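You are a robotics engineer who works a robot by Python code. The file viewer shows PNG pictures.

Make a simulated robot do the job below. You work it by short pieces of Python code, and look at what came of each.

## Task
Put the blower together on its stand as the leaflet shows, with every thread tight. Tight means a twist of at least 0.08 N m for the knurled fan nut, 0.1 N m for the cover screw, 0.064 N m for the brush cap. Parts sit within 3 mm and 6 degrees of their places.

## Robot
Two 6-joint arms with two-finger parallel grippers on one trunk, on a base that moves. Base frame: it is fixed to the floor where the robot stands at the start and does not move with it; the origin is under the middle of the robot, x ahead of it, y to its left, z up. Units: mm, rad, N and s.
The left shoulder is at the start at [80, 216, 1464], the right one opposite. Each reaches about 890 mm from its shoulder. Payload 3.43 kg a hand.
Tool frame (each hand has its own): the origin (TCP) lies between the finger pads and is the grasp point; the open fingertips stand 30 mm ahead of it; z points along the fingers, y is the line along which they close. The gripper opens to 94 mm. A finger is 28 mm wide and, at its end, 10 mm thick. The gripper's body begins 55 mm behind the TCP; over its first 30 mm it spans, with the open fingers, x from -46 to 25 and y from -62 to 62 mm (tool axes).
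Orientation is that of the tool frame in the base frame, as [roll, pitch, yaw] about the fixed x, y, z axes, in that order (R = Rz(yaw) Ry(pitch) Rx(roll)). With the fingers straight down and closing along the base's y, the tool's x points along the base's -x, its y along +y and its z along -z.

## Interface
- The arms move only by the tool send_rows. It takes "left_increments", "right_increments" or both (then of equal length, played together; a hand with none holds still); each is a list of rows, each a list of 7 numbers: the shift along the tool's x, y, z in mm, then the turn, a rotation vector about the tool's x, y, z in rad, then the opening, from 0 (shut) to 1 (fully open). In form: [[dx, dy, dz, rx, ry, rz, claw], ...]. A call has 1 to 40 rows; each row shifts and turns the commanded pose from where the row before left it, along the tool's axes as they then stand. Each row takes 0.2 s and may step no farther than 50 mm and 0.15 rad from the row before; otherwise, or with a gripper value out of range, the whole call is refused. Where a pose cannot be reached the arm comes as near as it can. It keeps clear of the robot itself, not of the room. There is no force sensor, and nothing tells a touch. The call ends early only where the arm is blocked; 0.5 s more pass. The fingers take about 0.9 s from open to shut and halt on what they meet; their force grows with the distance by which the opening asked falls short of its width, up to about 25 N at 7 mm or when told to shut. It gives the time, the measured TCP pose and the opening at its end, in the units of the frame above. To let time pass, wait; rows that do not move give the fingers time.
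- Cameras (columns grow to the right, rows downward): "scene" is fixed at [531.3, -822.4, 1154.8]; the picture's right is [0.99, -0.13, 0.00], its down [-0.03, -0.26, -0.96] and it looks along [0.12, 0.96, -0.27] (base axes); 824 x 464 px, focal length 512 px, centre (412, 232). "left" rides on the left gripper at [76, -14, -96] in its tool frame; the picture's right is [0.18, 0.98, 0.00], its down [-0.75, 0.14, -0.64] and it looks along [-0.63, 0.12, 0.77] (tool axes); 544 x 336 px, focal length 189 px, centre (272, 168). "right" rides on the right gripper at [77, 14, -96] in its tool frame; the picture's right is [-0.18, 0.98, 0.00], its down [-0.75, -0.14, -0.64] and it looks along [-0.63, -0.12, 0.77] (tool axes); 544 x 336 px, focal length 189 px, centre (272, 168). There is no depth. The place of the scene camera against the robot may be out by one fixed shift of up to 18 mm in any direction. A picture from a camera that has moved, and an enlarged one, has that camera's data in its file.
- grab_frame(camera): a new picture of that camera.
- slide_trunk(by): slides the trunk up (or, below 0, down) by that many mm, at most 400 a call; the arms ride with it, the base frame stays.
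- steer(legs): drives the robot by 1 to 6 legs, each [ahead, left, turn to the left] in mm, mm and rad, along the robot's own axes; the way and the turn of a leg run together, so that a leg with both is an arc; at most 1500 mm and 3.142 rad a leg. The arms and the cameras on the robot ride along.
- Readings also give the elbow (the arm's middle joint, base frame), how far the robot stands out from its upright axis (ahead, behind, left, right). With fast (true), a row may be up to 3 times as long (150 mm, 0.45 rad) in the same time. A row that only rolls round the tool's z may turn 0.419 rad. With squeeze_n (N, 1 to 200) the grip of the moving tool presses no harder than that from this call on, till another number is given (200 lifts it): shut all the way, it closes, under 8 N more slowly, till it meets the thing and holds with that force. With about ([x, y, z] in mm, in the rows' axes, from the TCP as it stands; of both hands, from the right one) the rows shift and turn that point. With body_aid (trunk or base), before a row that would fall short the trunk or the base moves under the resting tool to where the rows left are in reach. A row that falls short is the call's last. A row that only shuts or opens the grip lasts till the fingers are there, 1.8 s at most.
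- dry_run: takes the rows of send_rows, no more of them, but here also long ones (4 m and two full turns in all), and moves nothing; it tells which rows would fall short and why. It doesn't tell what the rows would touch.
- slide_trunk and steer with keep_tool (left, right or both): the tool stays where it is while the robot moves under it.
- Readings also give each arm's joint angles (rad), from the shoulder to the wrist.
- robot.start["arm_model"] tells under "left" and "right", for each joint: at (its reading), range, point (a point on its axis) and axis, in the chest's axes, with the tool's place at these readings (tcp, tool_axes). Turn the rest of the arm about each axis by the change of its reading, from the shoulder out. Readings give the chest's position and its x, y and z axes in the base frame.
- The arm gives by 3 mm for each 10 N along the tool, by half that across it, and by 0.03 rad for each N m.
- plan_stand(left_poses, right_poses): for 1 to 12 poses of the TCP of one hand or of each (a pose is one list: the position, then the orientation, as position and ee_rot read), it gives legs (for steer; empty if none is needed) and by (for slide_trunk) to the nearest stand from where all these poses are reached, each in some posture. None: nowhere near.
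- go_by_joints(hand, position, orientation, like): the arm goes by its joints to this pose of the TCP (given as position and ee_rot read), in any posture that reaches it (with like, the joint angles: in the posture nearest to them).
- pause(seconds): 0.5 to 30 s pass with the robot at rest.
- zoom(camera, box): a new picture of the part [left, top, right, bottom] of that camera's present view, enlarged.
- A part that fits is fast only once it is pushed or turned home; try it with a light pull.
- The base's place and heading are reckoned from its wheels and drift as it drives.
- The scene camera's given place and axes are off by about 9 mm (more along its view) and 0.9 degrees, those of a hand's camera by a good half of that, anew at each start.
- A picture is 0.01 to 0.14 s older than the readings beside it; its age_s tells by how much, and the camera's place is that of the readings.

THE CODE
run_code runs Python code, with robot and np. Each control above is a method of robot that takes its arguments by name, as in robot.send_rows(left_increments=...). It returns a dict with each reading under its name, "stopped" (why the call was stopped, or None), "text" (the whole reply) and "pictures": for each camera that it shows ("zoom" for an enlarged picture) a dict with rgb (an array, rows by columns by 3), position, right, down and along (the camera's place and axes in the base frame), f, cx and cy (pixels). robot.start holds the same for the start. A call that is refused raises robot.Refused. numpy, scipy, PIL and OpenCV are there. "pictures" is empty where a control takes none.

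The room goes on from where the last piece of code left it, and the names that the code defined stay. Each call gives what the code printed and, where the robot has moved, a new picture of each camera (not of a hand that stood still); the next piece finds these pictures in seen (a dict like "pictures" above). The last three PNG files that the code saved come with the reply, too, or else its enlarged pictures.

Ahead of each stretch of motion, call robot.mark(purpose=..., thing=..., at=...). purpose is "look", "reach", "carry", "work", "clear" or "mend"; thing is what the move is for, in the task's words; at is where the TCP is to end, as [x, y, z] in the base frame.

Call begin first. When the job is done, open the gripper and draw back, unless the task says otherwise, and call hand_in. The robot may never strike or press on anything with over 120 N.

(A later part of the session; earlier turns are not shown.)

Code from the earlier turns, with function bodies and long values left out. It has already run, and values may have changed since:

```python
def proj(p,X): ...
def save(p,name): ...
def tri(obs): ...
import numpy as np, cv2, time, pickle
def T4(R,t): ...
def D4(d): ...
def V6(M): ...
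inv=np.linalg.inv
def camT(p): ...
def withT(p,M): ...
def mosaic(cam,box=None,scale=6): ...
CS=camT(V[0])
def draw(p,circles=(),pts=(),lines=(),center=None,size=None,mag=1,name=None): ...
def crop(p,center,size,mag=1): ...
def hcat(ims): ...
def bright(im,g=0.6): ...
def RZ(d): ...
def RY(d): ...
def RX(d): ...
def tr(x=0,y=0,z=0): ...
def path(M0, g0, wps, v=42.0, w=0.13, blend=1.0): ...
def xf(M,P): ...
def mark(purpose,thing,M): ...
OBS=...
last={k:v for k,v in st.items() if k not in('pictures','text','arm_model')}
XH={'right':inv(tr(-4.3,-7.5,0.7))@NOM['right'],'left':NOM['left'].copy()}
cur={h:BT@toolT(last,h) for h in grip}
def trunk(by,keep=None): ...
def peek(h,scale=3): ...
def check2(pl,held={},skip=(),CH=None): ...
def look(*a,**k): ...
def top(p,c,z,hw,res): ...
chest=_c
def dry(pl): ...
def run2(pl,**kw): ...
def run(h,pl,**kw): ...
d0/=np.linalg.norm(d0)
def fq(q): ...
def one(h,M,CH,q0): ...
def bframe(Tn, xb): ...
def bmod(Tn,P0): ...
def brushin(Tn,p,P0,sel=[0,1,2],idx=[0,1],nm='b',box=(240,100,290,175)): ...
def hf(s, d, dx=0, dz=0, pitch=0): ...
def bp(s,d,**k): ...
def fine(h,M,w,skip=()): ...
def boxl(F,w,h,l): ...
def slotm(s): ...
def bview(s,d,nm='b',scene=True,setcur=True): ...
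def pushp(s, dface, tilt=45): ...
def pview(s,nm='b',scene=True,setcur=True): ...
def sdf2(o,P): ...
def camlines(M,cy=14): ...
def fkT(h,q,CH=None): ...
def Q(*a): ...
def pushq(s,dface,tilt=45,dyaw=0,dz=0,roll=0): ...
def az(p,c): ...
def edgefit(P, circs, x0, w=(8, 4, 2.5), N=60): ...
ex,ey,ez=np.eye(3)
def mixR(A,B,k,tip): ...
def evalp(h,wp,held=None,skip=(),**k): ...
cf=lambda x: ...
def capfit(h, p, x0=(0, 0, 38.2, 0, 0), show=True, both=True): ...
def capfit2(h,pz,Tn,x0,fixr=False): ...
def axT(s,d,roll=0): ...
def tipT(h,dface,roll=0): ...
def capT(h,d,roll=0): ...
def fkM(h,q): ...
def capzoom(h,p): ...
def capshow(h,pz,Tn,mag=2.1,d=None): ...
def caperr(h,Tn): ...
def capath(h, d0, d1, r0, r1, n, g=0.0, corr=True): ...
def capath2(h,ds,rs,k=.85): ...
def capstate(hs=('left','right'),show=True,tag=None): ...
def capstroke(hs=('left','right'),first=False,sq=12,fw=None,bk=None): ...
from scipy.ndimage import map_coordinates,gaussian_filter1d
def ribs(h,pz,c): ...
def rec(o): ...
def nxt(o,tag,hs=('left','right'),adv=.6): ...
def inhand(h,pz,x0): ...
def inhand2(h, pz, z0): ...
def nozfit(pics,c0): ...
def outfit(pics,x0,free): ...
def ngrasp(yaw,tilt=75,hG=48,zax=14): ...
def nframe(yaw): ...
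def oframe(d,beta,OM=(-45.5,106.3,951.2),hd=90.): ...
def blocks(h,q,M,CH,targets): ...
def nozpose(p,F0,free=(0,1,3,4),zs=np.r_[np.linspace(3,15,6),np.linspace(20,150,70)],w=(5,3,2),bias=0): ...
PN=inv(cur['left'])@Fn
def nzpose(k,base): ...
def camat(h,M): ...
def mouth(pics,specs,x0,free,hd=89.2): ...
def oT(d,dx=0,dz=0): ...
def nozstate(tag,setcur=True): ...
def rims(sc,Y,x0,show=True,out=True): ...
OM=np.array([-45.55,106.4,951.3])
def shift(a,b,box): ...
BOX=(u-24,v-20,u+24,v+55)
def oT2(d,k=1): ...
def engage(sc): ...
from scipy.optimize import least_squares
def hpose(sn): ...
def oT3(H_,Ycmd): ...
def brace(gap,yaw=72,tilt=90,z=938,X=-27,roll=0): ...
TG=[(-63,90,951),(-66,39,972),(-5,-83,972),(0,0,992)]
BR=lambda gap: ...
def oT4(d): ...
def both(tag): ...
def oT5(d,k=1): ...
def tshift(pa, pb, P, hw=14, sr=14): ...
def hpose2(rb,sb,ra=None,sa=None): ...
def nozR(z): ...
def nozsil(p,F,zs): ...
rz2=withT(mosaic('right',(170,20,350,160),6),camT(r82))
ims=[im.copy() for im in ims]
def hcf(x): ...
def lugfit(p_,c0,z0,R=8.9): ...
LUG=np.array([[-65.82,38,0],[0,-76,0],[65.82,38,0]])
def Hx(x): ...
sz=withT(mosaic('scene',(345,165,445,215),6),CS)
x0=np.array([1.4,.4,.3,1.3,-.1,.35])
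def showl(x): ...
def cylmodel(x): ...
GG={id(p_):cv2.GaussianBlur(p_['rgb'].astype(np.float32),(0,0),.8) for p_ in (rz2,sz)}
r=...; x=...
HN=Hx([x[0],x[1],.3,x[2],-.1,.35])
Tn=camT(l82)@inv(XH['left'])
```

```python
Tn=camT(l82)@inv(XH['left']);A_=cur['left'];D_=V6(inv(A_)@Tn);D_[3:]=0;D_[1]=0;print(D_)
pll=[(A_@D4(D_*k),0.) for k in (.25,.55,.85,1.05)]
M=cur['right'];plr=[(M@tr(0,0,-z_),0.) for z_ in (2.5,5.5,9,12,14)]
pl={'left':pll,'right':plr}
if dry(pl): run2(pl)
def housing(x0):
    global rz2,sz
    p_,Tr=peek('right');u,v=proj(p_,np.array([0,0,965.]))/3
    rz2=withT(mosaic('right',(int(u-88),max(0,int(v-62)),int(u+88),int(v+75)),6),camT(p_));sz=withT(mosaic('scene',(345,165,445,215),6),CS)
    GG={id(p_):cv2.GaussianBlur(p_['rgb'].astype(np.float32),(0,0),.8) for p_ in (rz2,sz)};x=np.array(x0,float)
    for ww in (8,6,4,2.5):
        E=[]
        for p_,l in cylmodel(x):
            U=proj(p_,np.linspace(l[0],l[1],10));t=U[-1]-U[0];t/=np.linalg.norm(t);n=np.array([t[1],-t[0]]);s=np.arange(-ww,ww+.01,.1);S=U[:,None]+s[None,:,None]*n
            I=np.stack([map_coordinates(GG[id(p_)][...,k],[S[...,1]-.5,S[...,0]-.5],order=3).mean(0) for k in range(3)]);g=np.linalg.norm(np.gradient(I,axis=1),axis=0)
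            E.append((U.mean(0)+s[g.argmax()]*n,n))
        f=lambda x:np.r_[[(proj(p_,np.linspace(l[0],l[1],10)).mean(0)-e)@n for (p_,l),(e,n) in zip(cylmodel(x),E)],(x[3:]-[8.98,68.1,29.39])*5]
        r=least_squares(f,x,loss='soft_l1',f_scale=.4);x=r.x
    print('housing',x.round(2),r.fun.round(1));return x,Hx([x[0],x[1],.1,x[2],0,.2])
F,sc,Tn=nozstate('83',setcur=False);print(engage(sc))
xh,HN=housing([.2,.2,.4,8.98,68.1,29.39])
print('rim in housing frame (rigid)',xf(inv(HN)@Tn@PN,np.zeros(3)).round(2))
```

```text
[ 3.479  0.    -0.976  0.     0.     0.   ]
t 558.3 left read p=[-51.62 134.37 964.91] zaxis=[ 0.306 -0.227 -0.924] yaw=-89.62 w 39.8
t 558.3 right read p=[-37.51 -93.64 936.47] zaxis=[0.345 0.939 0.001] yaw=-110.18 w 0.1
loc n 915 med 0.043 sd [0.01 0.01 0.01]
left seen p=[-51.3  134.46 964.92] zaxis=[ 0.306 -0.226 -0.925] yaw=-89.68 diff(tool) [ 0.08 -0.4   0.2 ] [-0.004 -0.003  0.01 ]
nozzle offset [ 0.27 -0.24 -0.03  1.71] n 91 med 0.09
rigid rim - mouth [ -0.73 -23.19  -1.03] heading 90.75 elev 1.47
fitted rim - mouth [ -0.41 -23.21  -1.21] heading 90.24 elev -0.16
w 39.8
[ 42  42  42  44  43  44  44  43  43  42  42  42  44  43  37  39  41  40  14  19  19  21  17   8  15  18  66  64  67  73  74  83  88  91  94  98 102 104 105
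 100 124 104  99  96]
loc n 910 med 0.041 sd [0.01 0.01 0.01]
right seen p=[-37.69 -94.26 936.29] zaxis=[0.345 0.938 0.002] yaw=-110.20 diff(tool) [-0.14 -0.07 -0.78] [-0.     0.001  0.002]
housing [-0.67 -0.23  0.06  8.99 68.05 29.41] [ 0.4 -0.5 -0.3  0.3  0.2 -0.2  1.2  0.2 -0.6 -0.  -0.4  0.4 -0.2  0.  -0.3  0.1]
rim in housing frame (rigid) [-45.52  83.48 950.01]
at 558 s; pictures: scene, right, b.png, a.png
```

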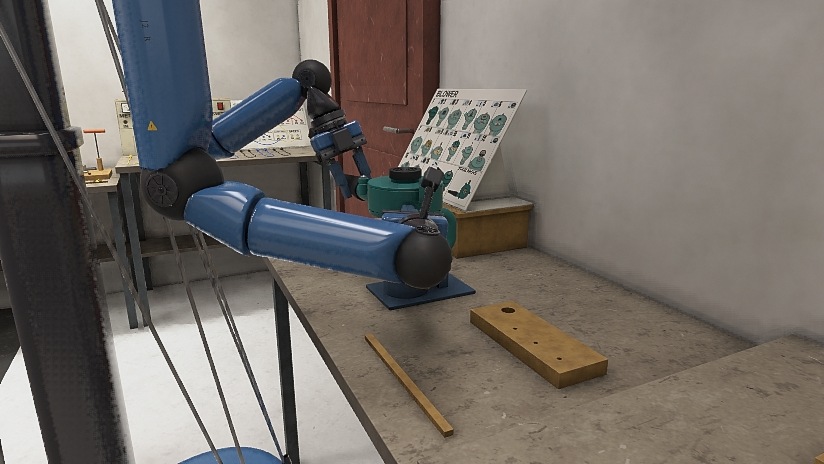

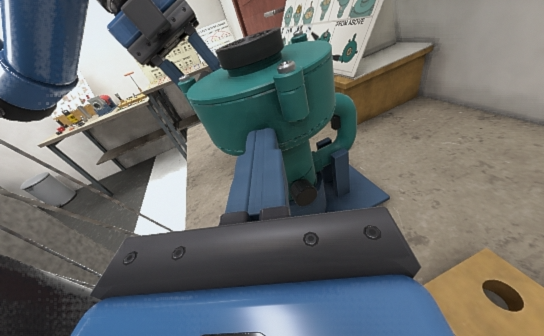

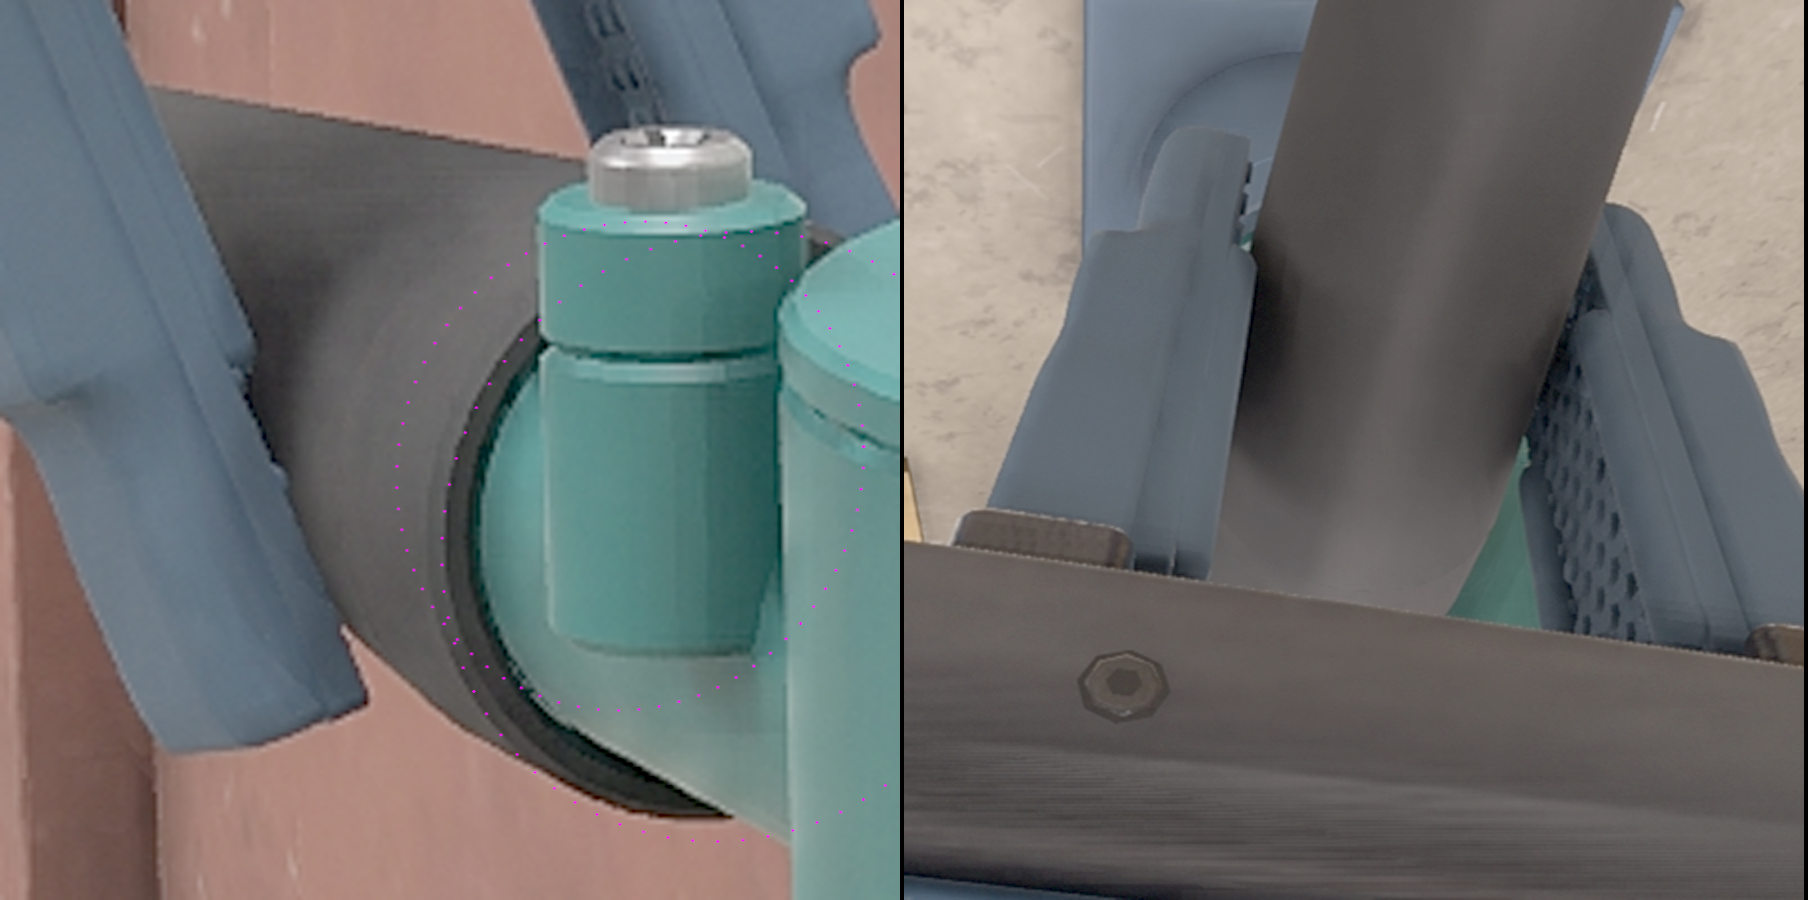

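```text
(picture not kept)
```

```python
def rimfit(sc,Y,x0):
    a=RZ(90)@ex;e1=np.cross(a,ez)
    cf=lambda x:[(0,[x[0],Y,x[1]],18.86,e1,ez,140,225),(0,[x[0],Y,x[1]],21.0,e1,ez,135,200),(0,[x[0],Y+.7,x[1]],22,e1,ez,232,268)]
    x=edgefit([sc],cf,x0,w=(3,2,1.5))
    return x,bright(draw(sc,circles=[(c,r,a) for _,c,r,*_2 in cf(x)],center=OM+[-10,-10,0],size=170,mag=4),.45)
ims=[]
for nm,sc_,p_ in (('70',s70,l70),('71',s71,l71),('78',s78,l78),('81',s81,l81),('82',s82,l82),('83',s83,l83)):
    Tn_=camT(p_)@inv(XH['left']);Fr=Tn_@PN;Ff=nozpose(p_,Fr,zs=np.linspace(50,150,70));d=V6(inv(Fr)@Ff)
    if nm=='70': d0=d.copy()
    Fp=Fr@D4(d-d0)
    x,im=rimfit(sc_,Fr[1,3],[Fp[0,3],Fp[2,3]]);print(nm,'rigid',Fr[:3,3].round(2),'pivoted',Fp[:3,3].round(2),'scene-pivoted',(x-Fp[[0,2],3]).round(2))
    if nm in ('70','83'): ims.append(im)
save(hcat(ims),'b')
print('outlet axis now',xf(HN,np.array([-45.6,85,951.2])))
```

```text
nozzle offset [ 0.7  -0.23 -0.17 -0.17] n 101 med 0.1
fit [-43.63 951.6 ] sd [0.01 0.01] med 0.19
70 rigid [-43.84 112.63 951.63] pivoted [-43.84 112.63 951.63] scene-pivoted [ 0.21 -0.03]
nozzle offset [ 0.57 -0.22 -0.16 -0.03] n 102 med 0.09
fit [-45.63 951.  ] sd [0.01 0.01] med 0.19
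71 rigid [-45.71 102.91 950.86] pivoted [-45.76 102.91 950.98] scene-pivoted [0.13 0.02]
nozzle offset [-0.31 -0.16 -0.12  1.33] n 96 med 0.09
fit [-47.15 951.47] sd [0.01 0.01] med 0.2
78 rigid [-46.86  90.91 950.57] pivoted [-47.24  90.9  951.5 ] scene-pivoted [ 0.09 -0.03]
nozzle offset [-1.19 -0.15 -0.12  2.78] n 99 med 0.1
fit [-46.68 951.47] sd [0.03 0.03] med 0.39
81 rigid [-46.3   85.18 949.83] pivoted [-46.97  85.11 951.59] scene-pivoted [ 0.28 -0.13]
nozzle offset [-1.17 -0.16 -0.14  2.78] n 99 med 0.07
fit [-46.39 951.44] sd [0.04 0.04] med 0.49
82 rigid [-46.05  83.22 949.79] pivoted [-46.7   83.14 951.54] scene-pivoted [ 0.31 -0.11]
nozzle offset [-0.66 -0.13 -0.1   1.86] n 96 med 0.09
fit [-46.51 951.43] sd [0.05 0.04] med 0.5
83 rigid [-46.28  83.21 950.27] pivoted [-46.8   83.17 951.53] scene-pivoted [ 0.29 -0.11]
outlet axis now [-46.35   84.725 951.459]
at 558 s; pictures: b.png
```

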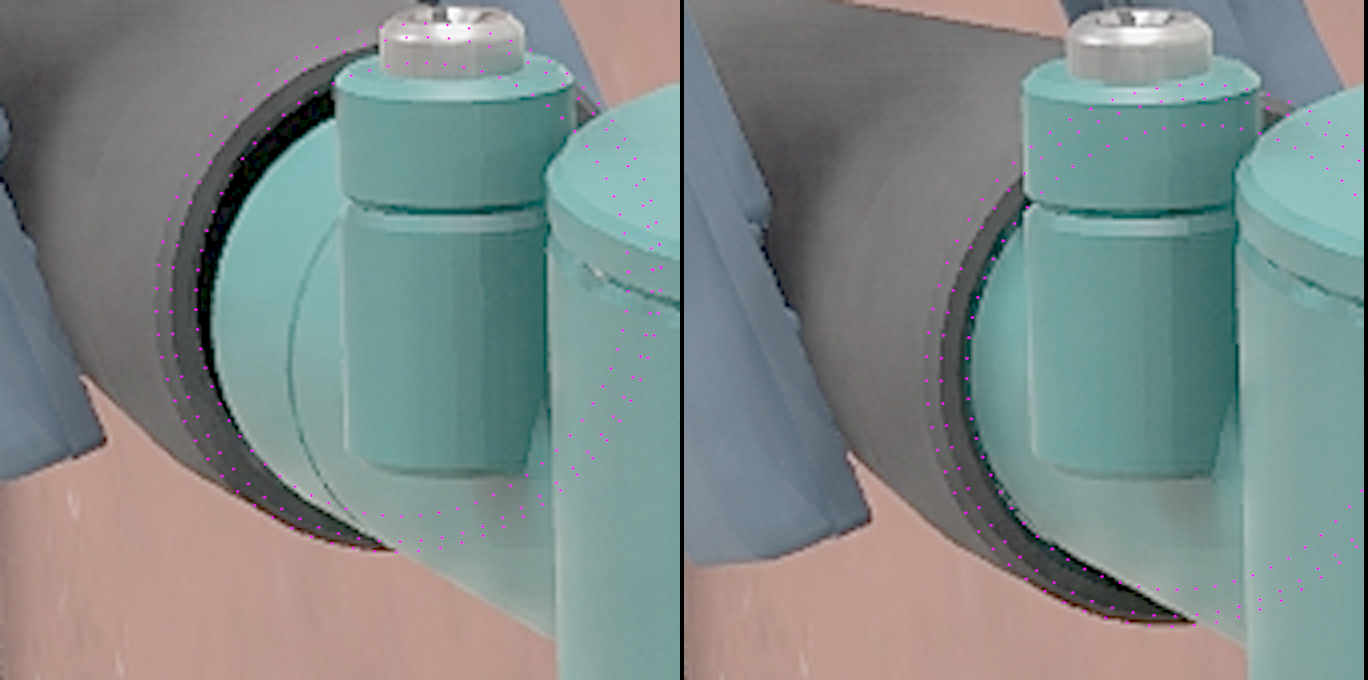

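```python
mark('work','nozzle',cur['left'])
N0=cur['left'].copy();a=RZ(90.1)@ex
run('left',[(tr(*(a*d))@N0,0.) for d in (1,2,2.6)])
F,sc,Tn=nozstate('84',setcur=False);print(engage(sc));print('lug',shift(s83,s84,BOX))
xh2,HN2=housing([xh[0],xh[1]+1,xh[2]-.3,8.98,68.1,29.39])
print('rim in housing frame (rigid)',xf(inv(HN2)@Tn@PN,np.zeros(3)).round(2))
```

```text
t 559.4 left read p=[-50.74 134.83 964.41] zaxis=[ 0.305 -0.231 -0.924] yaw=-89.38 w 39.8
loc n 926 med 0.041 sd [0.01 0.01 0.01]
left seen p=[-50.52 136.06 964.52] zaxis=[ 0.304 -0.23  -0.925] yaw=-89.58 diff(tool) [-0.76  0.2   1.03] [-0.001 -0.007  0.008]
nozzle offset [ 0.39 -0.25 -0.03  1.61] n 94 med 0.09
rigid rim - mouth [  0.02 -21.65  -1.21] heading 90.76 elev 1.22
fitted rim - mouth [  0.38 -21.67  -1.51] heading 90.29 elev -0.32
w 39.8
[ 42  43  43  44  44  42  42  42  43  43  43  43  43  45  38  38  39  41  27  19  22  22  24  10  10   8  52  58  66  71  75  84  87  91  95  98  99 100  95
 122  96  95  95  94]
lug (array([-0.55, -0.34]), 0.967)
loc n 911 med 0.041 sd [0.01 0.01 0.01]
right seen p=[-37.44 -94.53 936.18] zaxis=[0.345 0.939 0.003] yaw=-110.17 diff(tool) [-0.22  0.26 -0.94] [0.001 0.001 0.002]
housing [-0.8   0.84 -0.51  8.97 68.06 29.38] [ 0.3 -0.5 -0.4  0.3  0.4 -0.4  1.   0.2 -0.3 -0.1 -0.5  0.3 -0.2 -0.1 -0.2 -0. ]
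rim in housing frame (rigid) [-45.47  83.51 949.83]
at 559 s; pictures: scene, b.png, a.png
```

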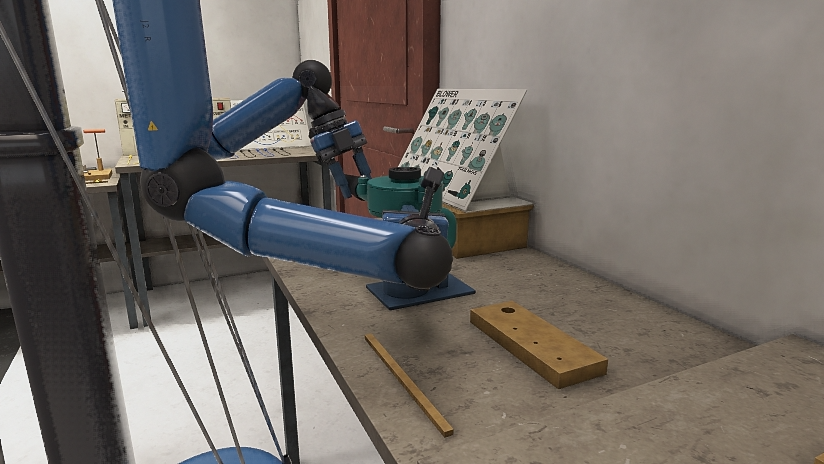

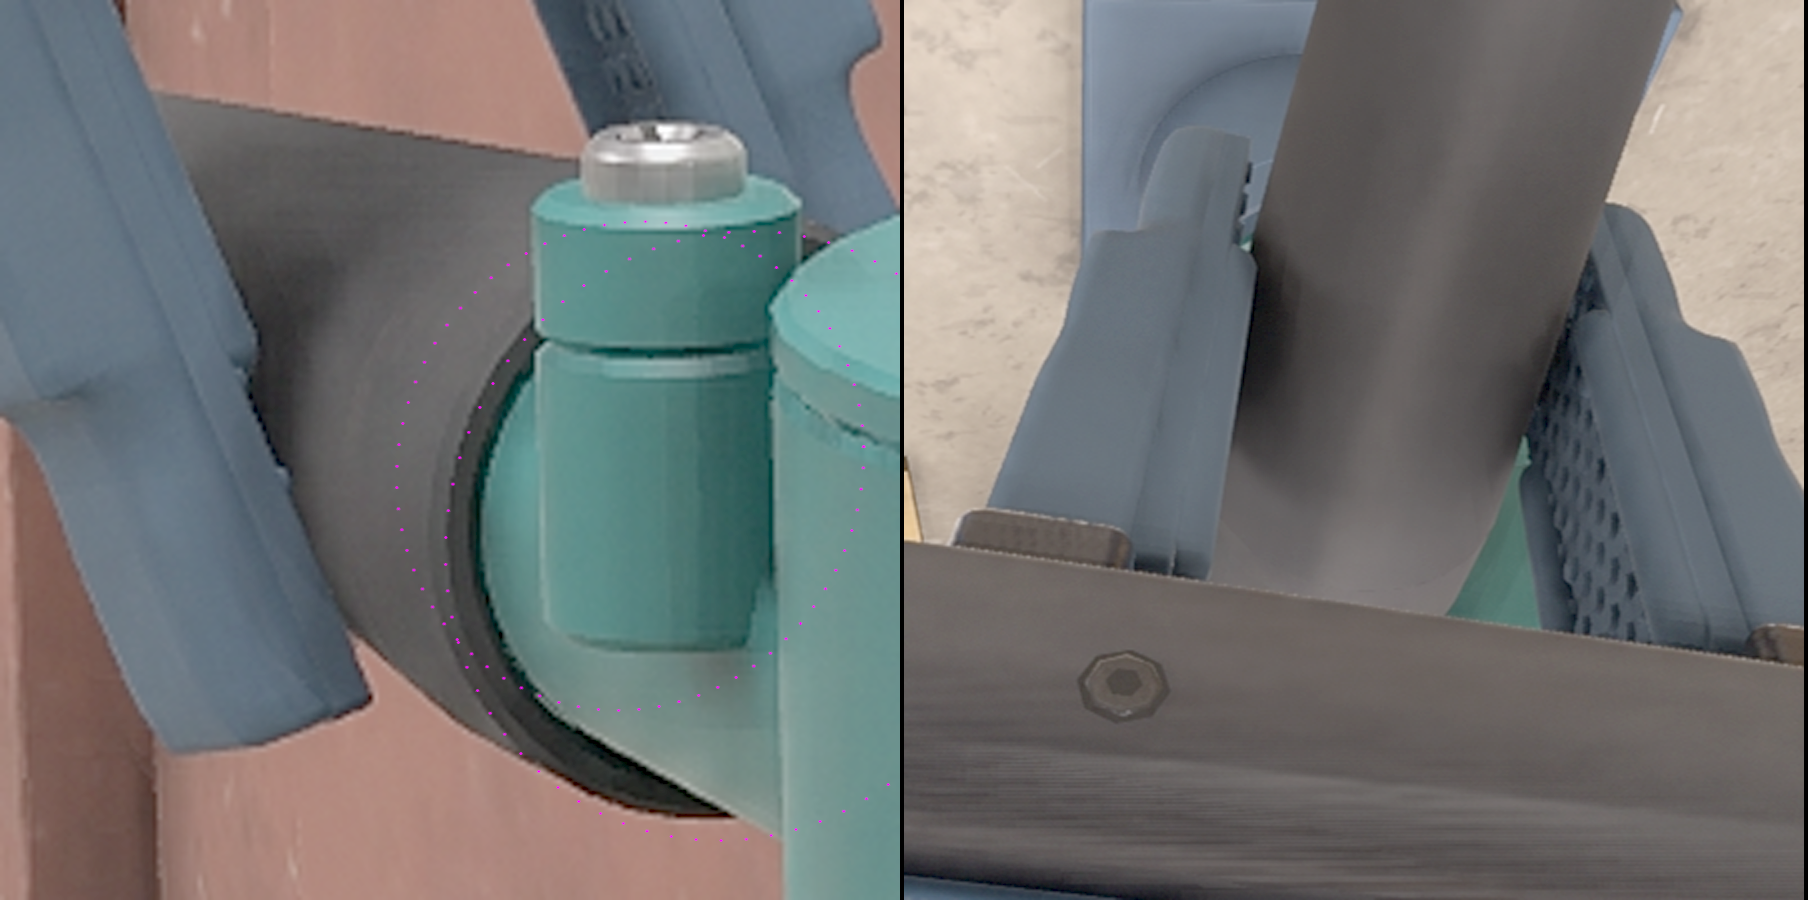

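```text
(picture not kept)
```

```python
CH=chest();ql=np.array(last['left_joint angles']);qr=np.array(last['right_joint angles']);print(fq(ql),fq(qr))
for i,(y0,y1,R) in enumerate(((83,104,22),(104,135,22),(135,170,19.5),(170,205,16.5),(205,245,13.5))): OBS[f'nz{i}']=('y',-46.3,951.3,R,y0,y1)
for back,dy,dX in ((60,0,0),(60,45,-15),(70,50,-25),(55,60,-40),(80,60,-10)):
    M=tr(dX,dy,0)@N0@tr(0,0,-back);q,m=one('left',M,CH,ql);c=camat('left',M)
    print(back,dy,dX,fq(q),round(m,2),fine('left',M,64)[0],c['position'].round(0),[proj(c,np.array(P_)).round(0).tolist() for P_ in ((-46,83.5,973),(-46,243,951),(-66,38,987),(66,38,987))])
```

```text
[-0.46 -0.15 2.25 0.07 -1.72 -1.12] [0.57 -0.12 1.53 1.54 -1.78 1.49]
60 0 0 [-0.46 -0.12 2.43 0.07 -1.93 -1.10] 0.08 (32.1, 'nz2') [-114.  242. 1095.] [[274.0, 160.0], [327.0, -63.0], [254.0, 193.0], [343.0, 182.0]]
60 45 -15 [-0.30 -0.20 2.51 0.13 -1.93 -1.22] 0.06 (32.1, 'nz3') [-129.  287. 1095.] [[278.0, 181.0], [318.0, 38.0], [261.0, 207.0], [337.0, 195.0]]
70 50 -25 [-0.29 -0.23 2.56 0.14 -1.97 -1.23] 0.0 (42.3, 'nz3') [-142.  295. 1104.] [[284.0, 177.0], [324.0, 45.0], [267.0, 203.0], [339.0, 192.0]]
55 60 -40 [-0.27 -0.30 2.56 0.14 -1.90 -1.25] 0.0 (33.0, 'nz3') [-153.  301. 1090.] [[292.0, 187.0], [339.0, 63.0], [275.0, 212.0], [346.0, 200.0]]
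80 60 -10 [-0.22 -0.19 2.56 0.17 -2.01 -1.27] -1 (52.6, 'nz3') [-130.  307. 1114.] [[272.0, 177.0], [302.0, 54.0], [257.0, 202.0], [328.0, 191.0]]
at 559 s; pictures: none, as the robot has not moved
```

```python
LE=tr(0,32,0)@N0@tr(0,0,-58)
N1=tr(*(a*.8))@N0
pll=[(tr(*(a*1.6))@N0,0.),(N1,0.),(N1,.66)]+path(N1,.66,[(tr(0,4,0)@N0@tr(0,0,-36),.7),(LE,.7)])
M=cur['right'];RE2=tr(-12,0,0)@M@tr(0,0,-70)
plr=[(M,0.)]*2+path(M,0.,[(M@tr(0,0,-18),.1),(RE2,.5)])
pl={'left':pll,'right':plr};print(check2(pl,{},('nz1','nz2')));print([fine('left',M_,g*94)[0] for M_,g in pll[2:]])
q,m=one('right',RE2,CH,qr);print(fq(q),m,blocks('right',q,RE2,CH,TG))
okd=dry(pl);print(okd)
if okd:
    mark('clear','nozzle',LE);run2(pl)
    l85=look('left');save(bright(l85['rgb'],.7),'b')
```

```text
left rows 7 unreach [] q_end [-0.34 -0.15  0.    2.45  0.12 -1.93 -1.19] maxdq 0.09 
  near {('hand', 'outlet'): (10.1, 1), ('hand', 'nz0'): (10.9, 1), ('hand', 'nz3'): (21.1, 0)}
right rows 7 unreach [(5, np.float64(3.3)), (6, np.float64(3.3))] q_end [ 0.81 -0.1   0.    1.51  1.49 -2.01  1.48] maxdq 0.1 
  near {('hand', 'rim'): (1.3, 0), ('hand', 'floor'): (1.5, 1), ('hand', 'lug2'): (8.6, 1), ('hand', 'cover'): (1.7, 1)}
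arms apart 177.0 1
(False, 1.3)
[(8.9, 'nz1'), (9.2, 'nz1'), (15.9, 'nz2'), (30.4, 'nz2'), (33.7, 'nz2')]
[0.81 -0.10 1.51 1.49 -2.01 1.48] -1 [38, 31, -14, -5]
True
t 561.9 left read p=[ -69.62  178.85 1018.06] zaxis=[ 0.302 -0.225 -0.926] yaw=-88.99 w 65.7
t 561.9 right read p=[ -72.65 -158.41  935.75] zaxis=[0.348 0.938 0.002] yaw=-110.35 w 47.6
loc n 931 med 0.039 sd [0.01 0.01 0.01]
left seen p=[ -68.73  179.94 1018.56] zaxis=[ 0.301 -0.224 -0.927] yaw=-89.14 diff(tool) [ 0.63 -0.3   0.22] [ 0.002 -0.001 -0.   ]
at 562 s; pictures: scene, right, left, a.png, b.png
```

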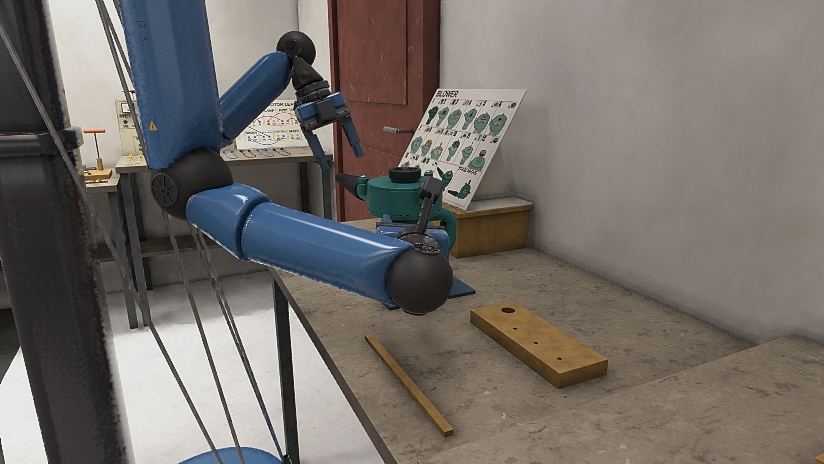

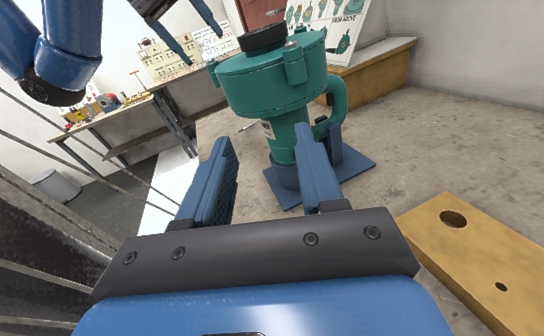

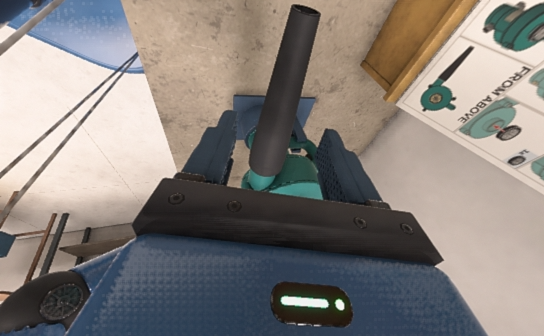

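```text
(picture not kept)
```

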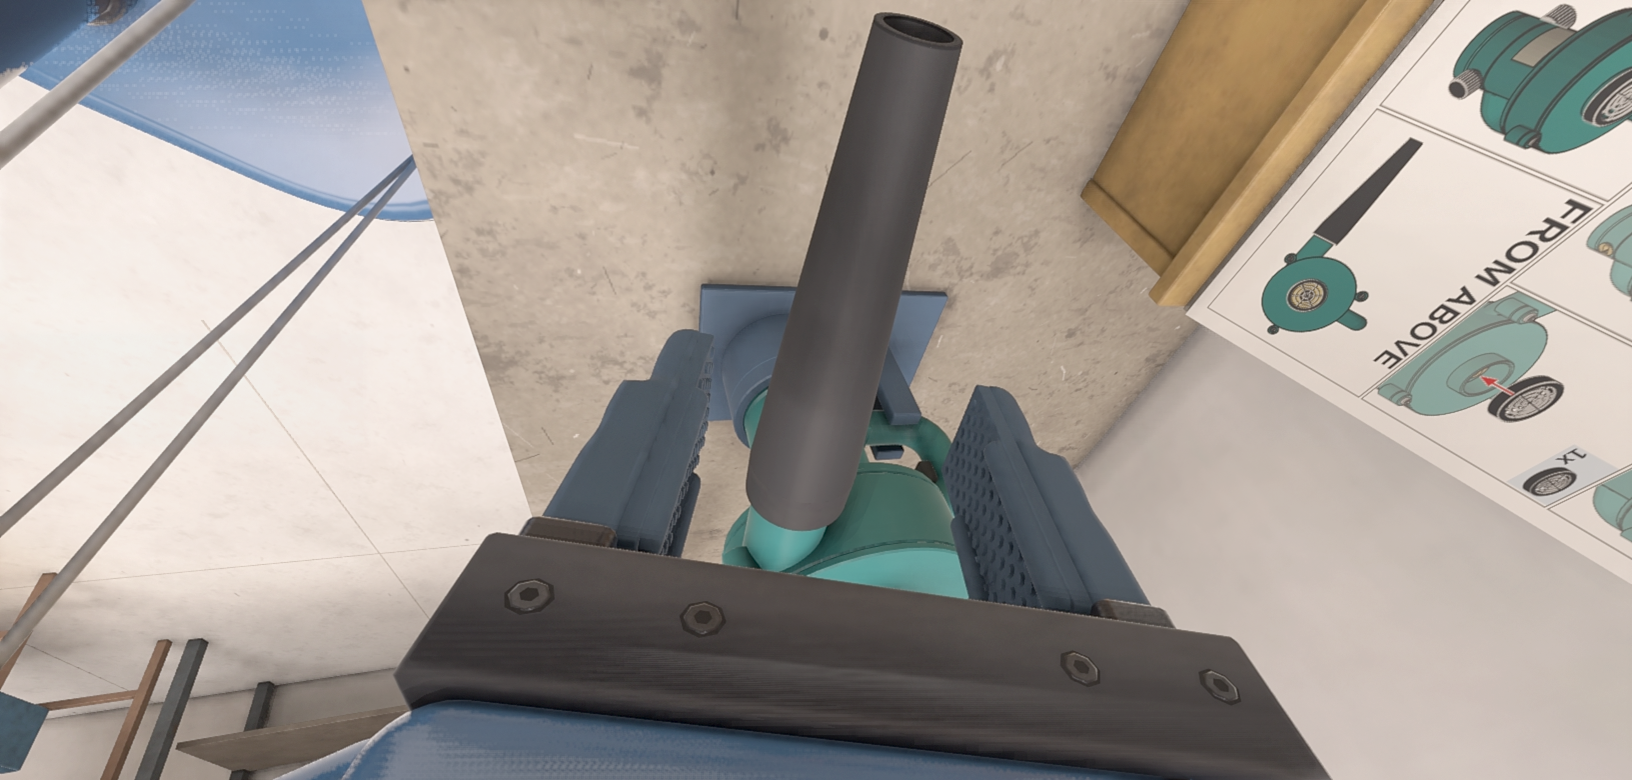

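```python
lA=withT(mosaic('left',(235,140,325,202),6),camT(l85));lB=withT(mosaic('left',(280,0,332,36),6),camT(l85))
s85=withT(mosaic('scene',(328,160,385,208),6),CS)
xh3,HN3=housing([-.7,.2,-.2,8.98,68.1,29.39])
def Fz(x): 
    a=RZ(x[3])@RY(-x[4])@ex;e1=np.cross(a,ez);e1/=np.linalg.norm(e1);return np.array(x[:3]),a,e1,np.cross(e1,a)
def cf(x):
    c,a,e1,e2=Fz(x)
    return [(0,c+.8*a,22,e1,e2,55,165),(1,c+160.2*a,x[5],e1,e2,0,360),(1,c+160.2*a,x[6],e1,e2,0,360),(2,c,21.0,e1,e2,135,200),(2,c+.7*a,22,e1,e2,232,268)]
x0=[-46.3,83.8,951.3,89.9,-.3,9.6,7.6]
def showf(x):
    ims=[]
    for i,(P_,mg) in enumerate(((lA,1.8),(lB,2.6),(s85,2))):
        cs=[(c,r,Fz(x)[1]) for j,c,r,*_ in cf(x) if j==i]
        if i==0: cs+=[(xf(HN3,np.array([0,0,976.6])),68.4,ez),(xf(HN3,np.array([0,0,973])),68.1,ez)]
        ims.append(bright(draw(P_,circles=cs,mag=mg),.5))
    save(hcat(ims[:2]),'b');save(ims[2],'c')
showf(x0)
```

```text
loc n 1270 med 0.054 sd [0.01 0.01 0.01]
right seen p=[ -72.42 -158.26  936.22] zaxis=[0.347 0.938 0.003] yaw=-110.28 diff(tool) [-0.03  0.7   1.31] [-0.002  0.002  0.004]
housing [-1.14 -0.22 -0.5   8.97 67.89 29.38] [ 0.2 -0.3 -0.1  0.3  0.4 -0.1  0.2 -0.2 -0.4  0.  -0.3  0.7 -0.2 -0.  -1.1 -0. ]
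at 562 s; pictures: a.png, b.png, c.png
```

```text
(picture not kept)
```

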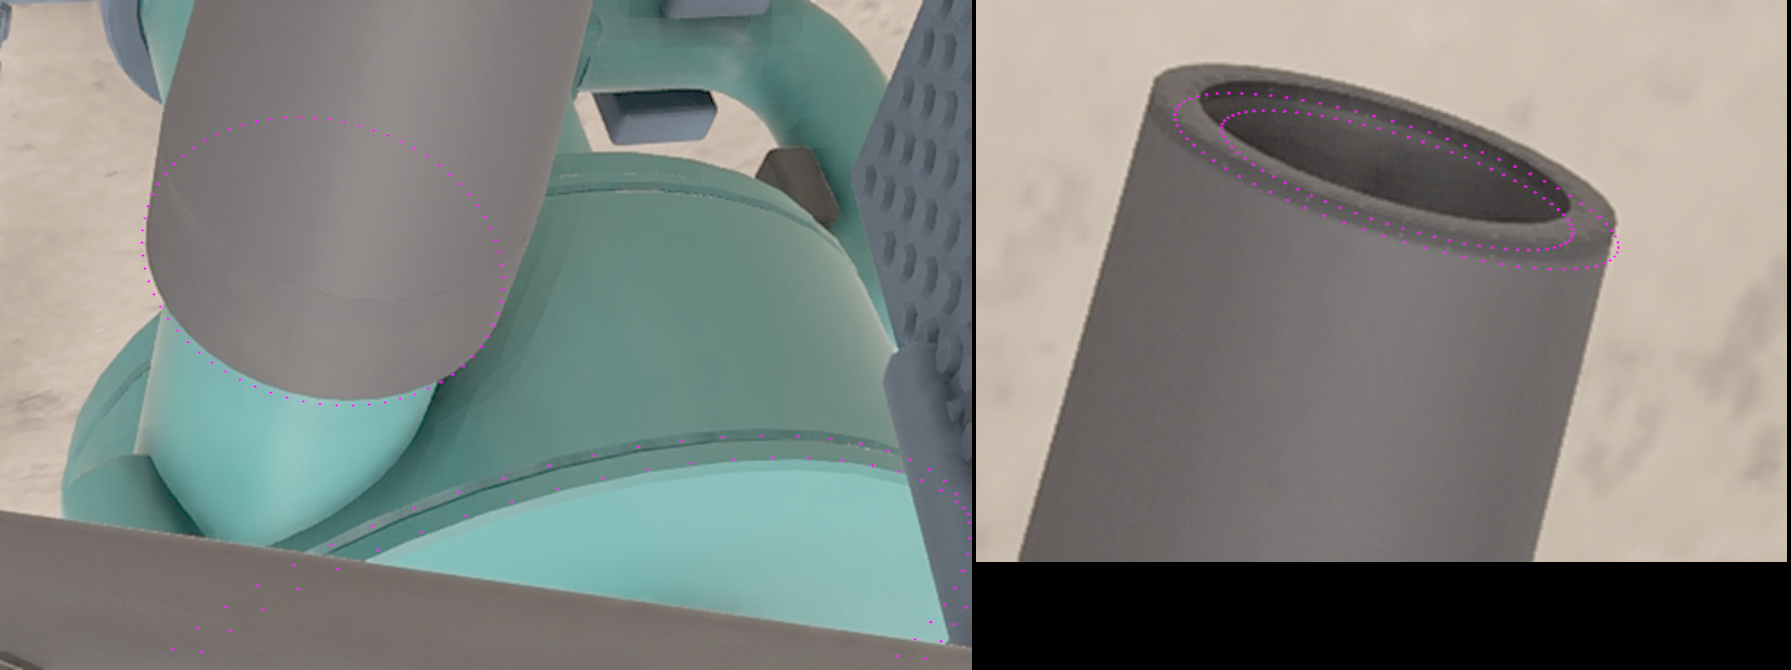

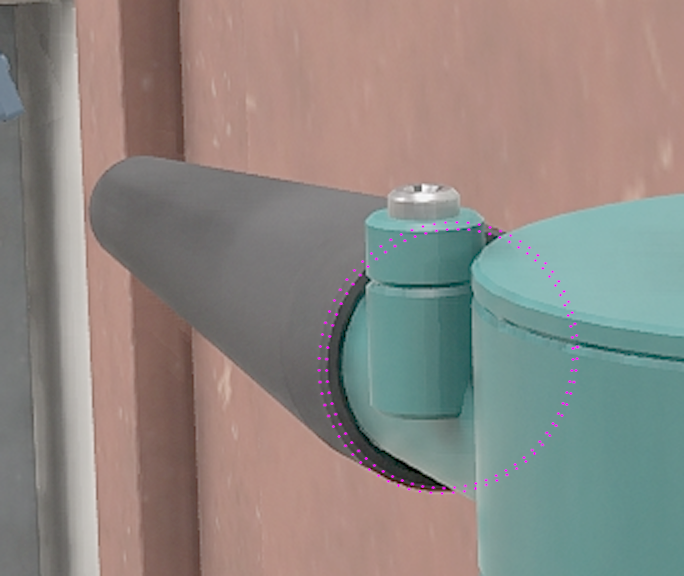

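```python
def cf(x):
    c,a,e1,e2=Fz(x);L=x[7]
    return [(0,c+.9*a,22,e1,e2,60,170),(1,c+(L-.05)*a,x[5],e1,e2,205,350),(1,c+L*a,x[6],e1,e2,10,360),(2,c,21.0,e1,e2,135,200),(2,c+.9*a,22,e1,e2,232,268),(2,c+(L-.3)*a,10,e1,e2,90,215)]
from scipy.optimize import minimize
x=np.array([-46.4,84.6,951.3,90.0,-.3,9.9,7.9,160.6])
ut=np.array([(1385-976)/2.6,152/2.6]);print(tri([(lB,ut),(s85,np.array([138,205])/2)]))
Xt=tri([(lB,ut),(s85,np.array([138,205])/2)])[0];d=Xt-x[:3];x[3]=np.degrees(np.arctan2(d[1],d[0]));x[4]=np.degrees(np.arcsin(d[2]/np.linalg.norm(d)));x[7]=np.linalg.norm(d);print(x)
x=edgefit([lA,lB,s85],cf,x,w=(4,3,2));showf(x)
c,a,_,_=Fz(x);print('rim in housing frame',xf(inv(HN3),c).round(2),'tip',xf(inv(HN3),c+x[7]*a).round(2),'axis',np.degrees(inv(HN3)[:3,:3]@a).round(2))
```

```text
(array([-47.341, 244.953, 951.349]), array([0.003, 0.003]))
[-46.4    84.6   951.3    90.336   0.018   9.9     7.9   160.355]
fit [-45.93  84.69 951.32  90.35  -0.3    9.99   7.94 160.15] sd [0.01 0.01 0.01 0.   0.   0.01 0.   0.01] med 0.1
rim in housing frame [-45.52  84.51 951.06] tip [-47.88 244.64 950.2 ] axis [-0.84 57.29 -0.31]
at 562 s; pictures: b.png, c.png
```

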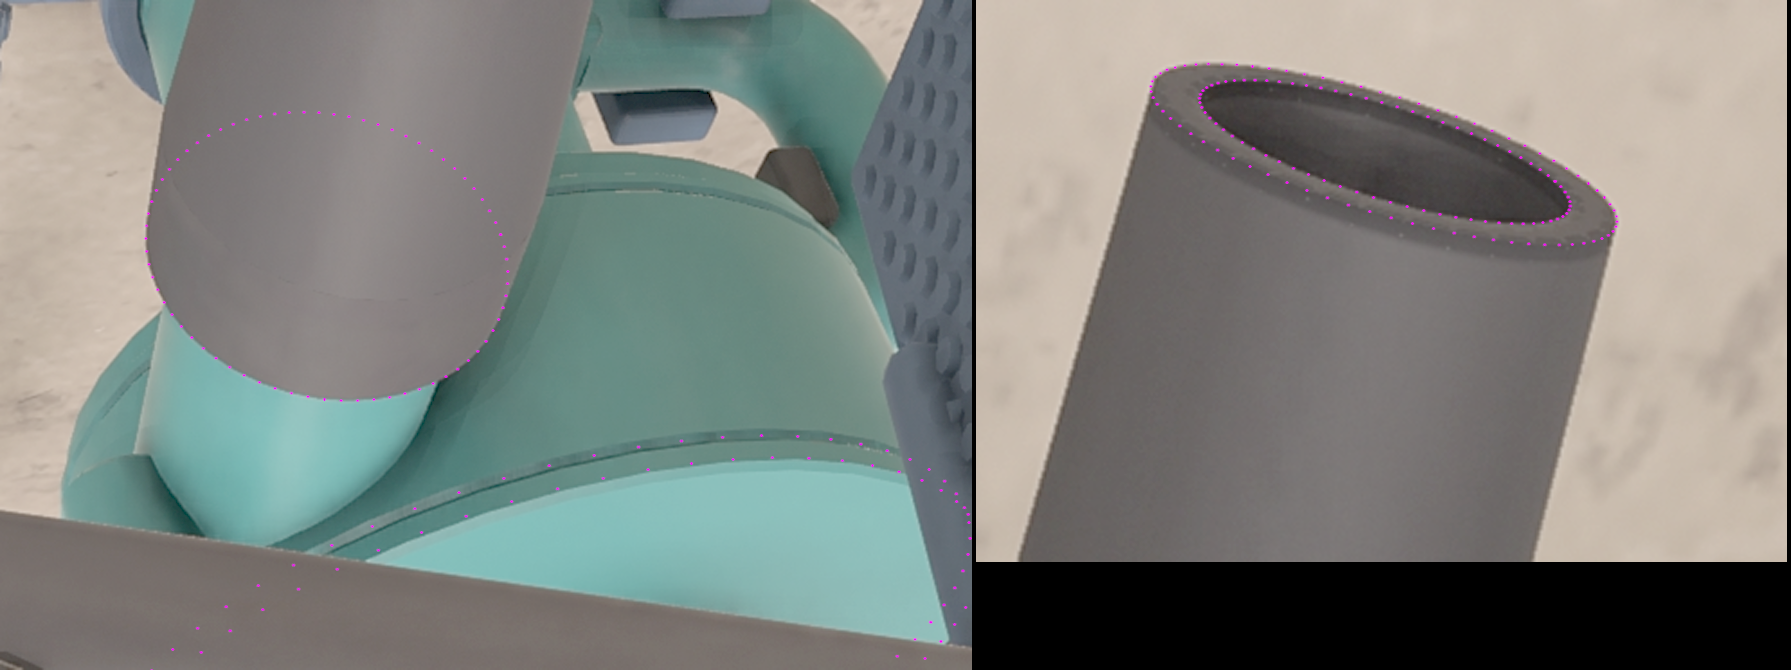

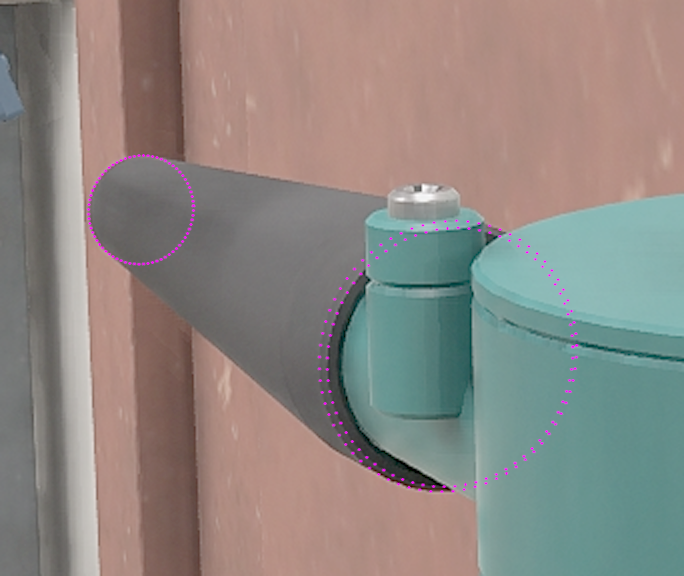

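```python
mark('clear','blower',tr(0,0,100)@cur['left'])
trunk(100)
r90=look('right');l90=look('left')
print(fine('left',cur['left'],66)[:2],fine('right',cur['right'],48)[:2])
s90=withT(mosaic('scene',(320,150,480,320),6),CS)
save(s90['rgb'],'b')
save(hcat([bright(crop(r90,np.array([0,-20,900.]),520,1.7)['rgb'],.7),bright(crop(l90,np.array([0,150,850.]),600,1.47)['rgb'],.7)]),'c')
```

```text
trunk 100.0 [187.6, 45.7, 1488.6] [-820.0, 20.0]
loc n 863 med 0.041 sd [0.02 0.01 0.01]
right seen p=[ -71.91 -158.29 1035.92] zaxis=[0.348 0.938 0.003] yaw=-110.34 diff(tool) [-0.29  1.21  1.46] [-0.003  0.002  0.004]
loc n 1066 med 0.047 sd [0.02 0.01 0.01]
left seen p=[ -68.53  179.81 1118.2 ] zaxis=[ 0.302 -0.224 -0.927] yaw=-89.14 diff(tool) [-0.03  0.08  0.42] [-0.001 -0.     0.   ]
[(115.0, 'nz2'), (116.8, 'nz3')] [(70.7, 'lug2'), (86.8, 'cover')]
at 564 s; pictures: scene, right, left, a.png, b.png, c.png
```

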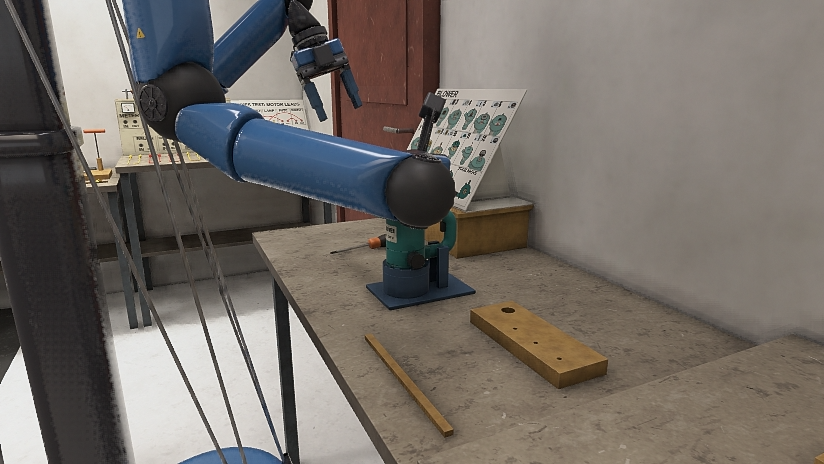

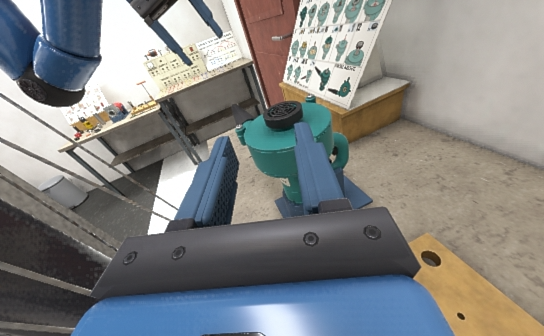

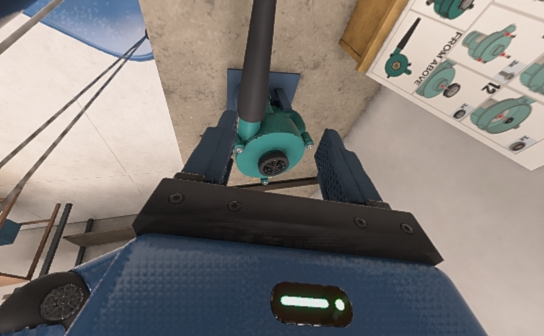

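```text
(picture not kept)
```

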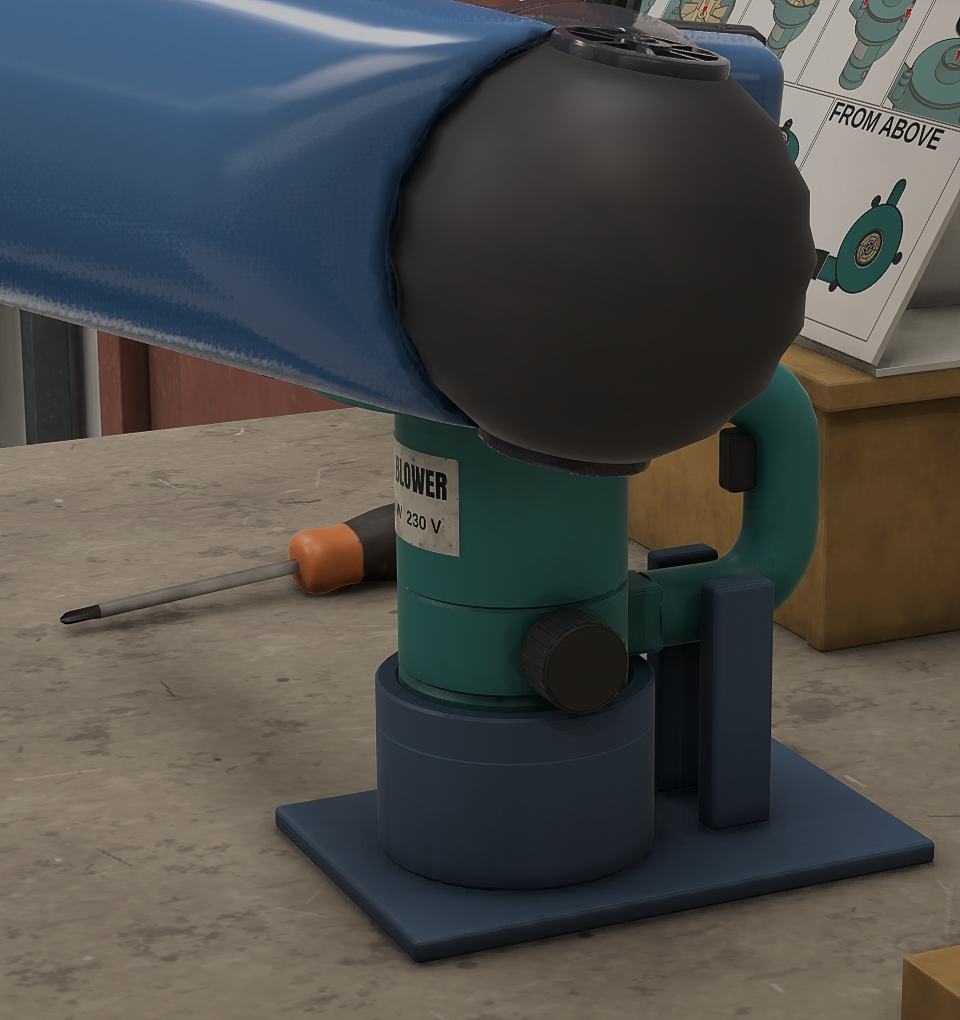

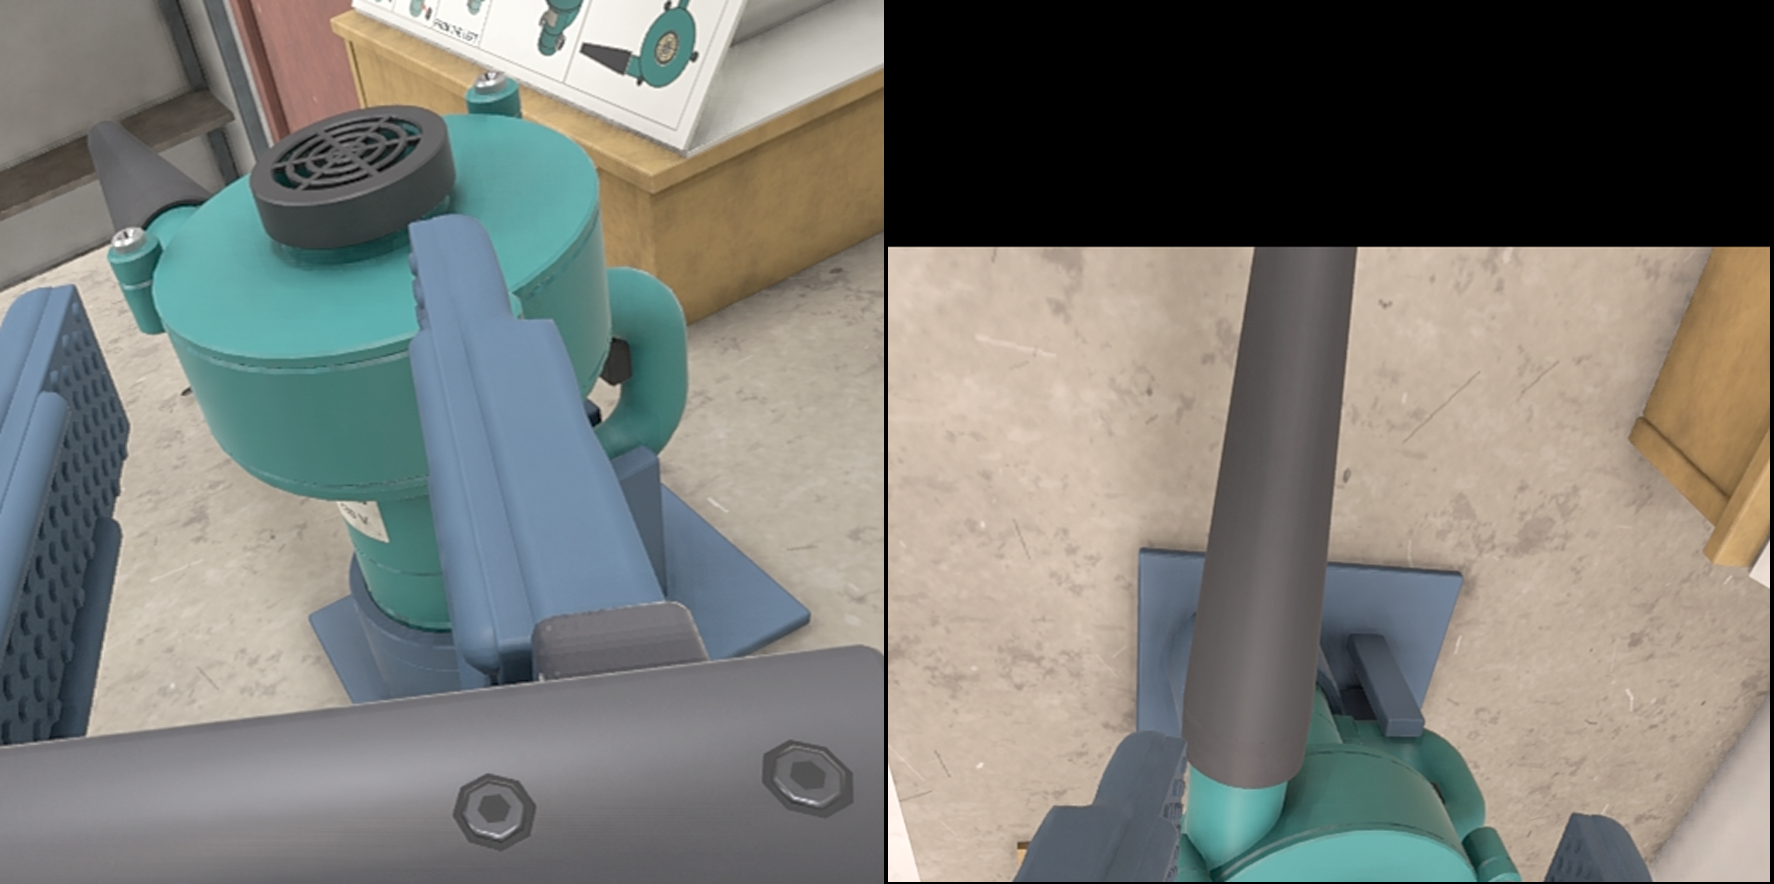

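Request:
hand_in()

```text
Handed in.
```

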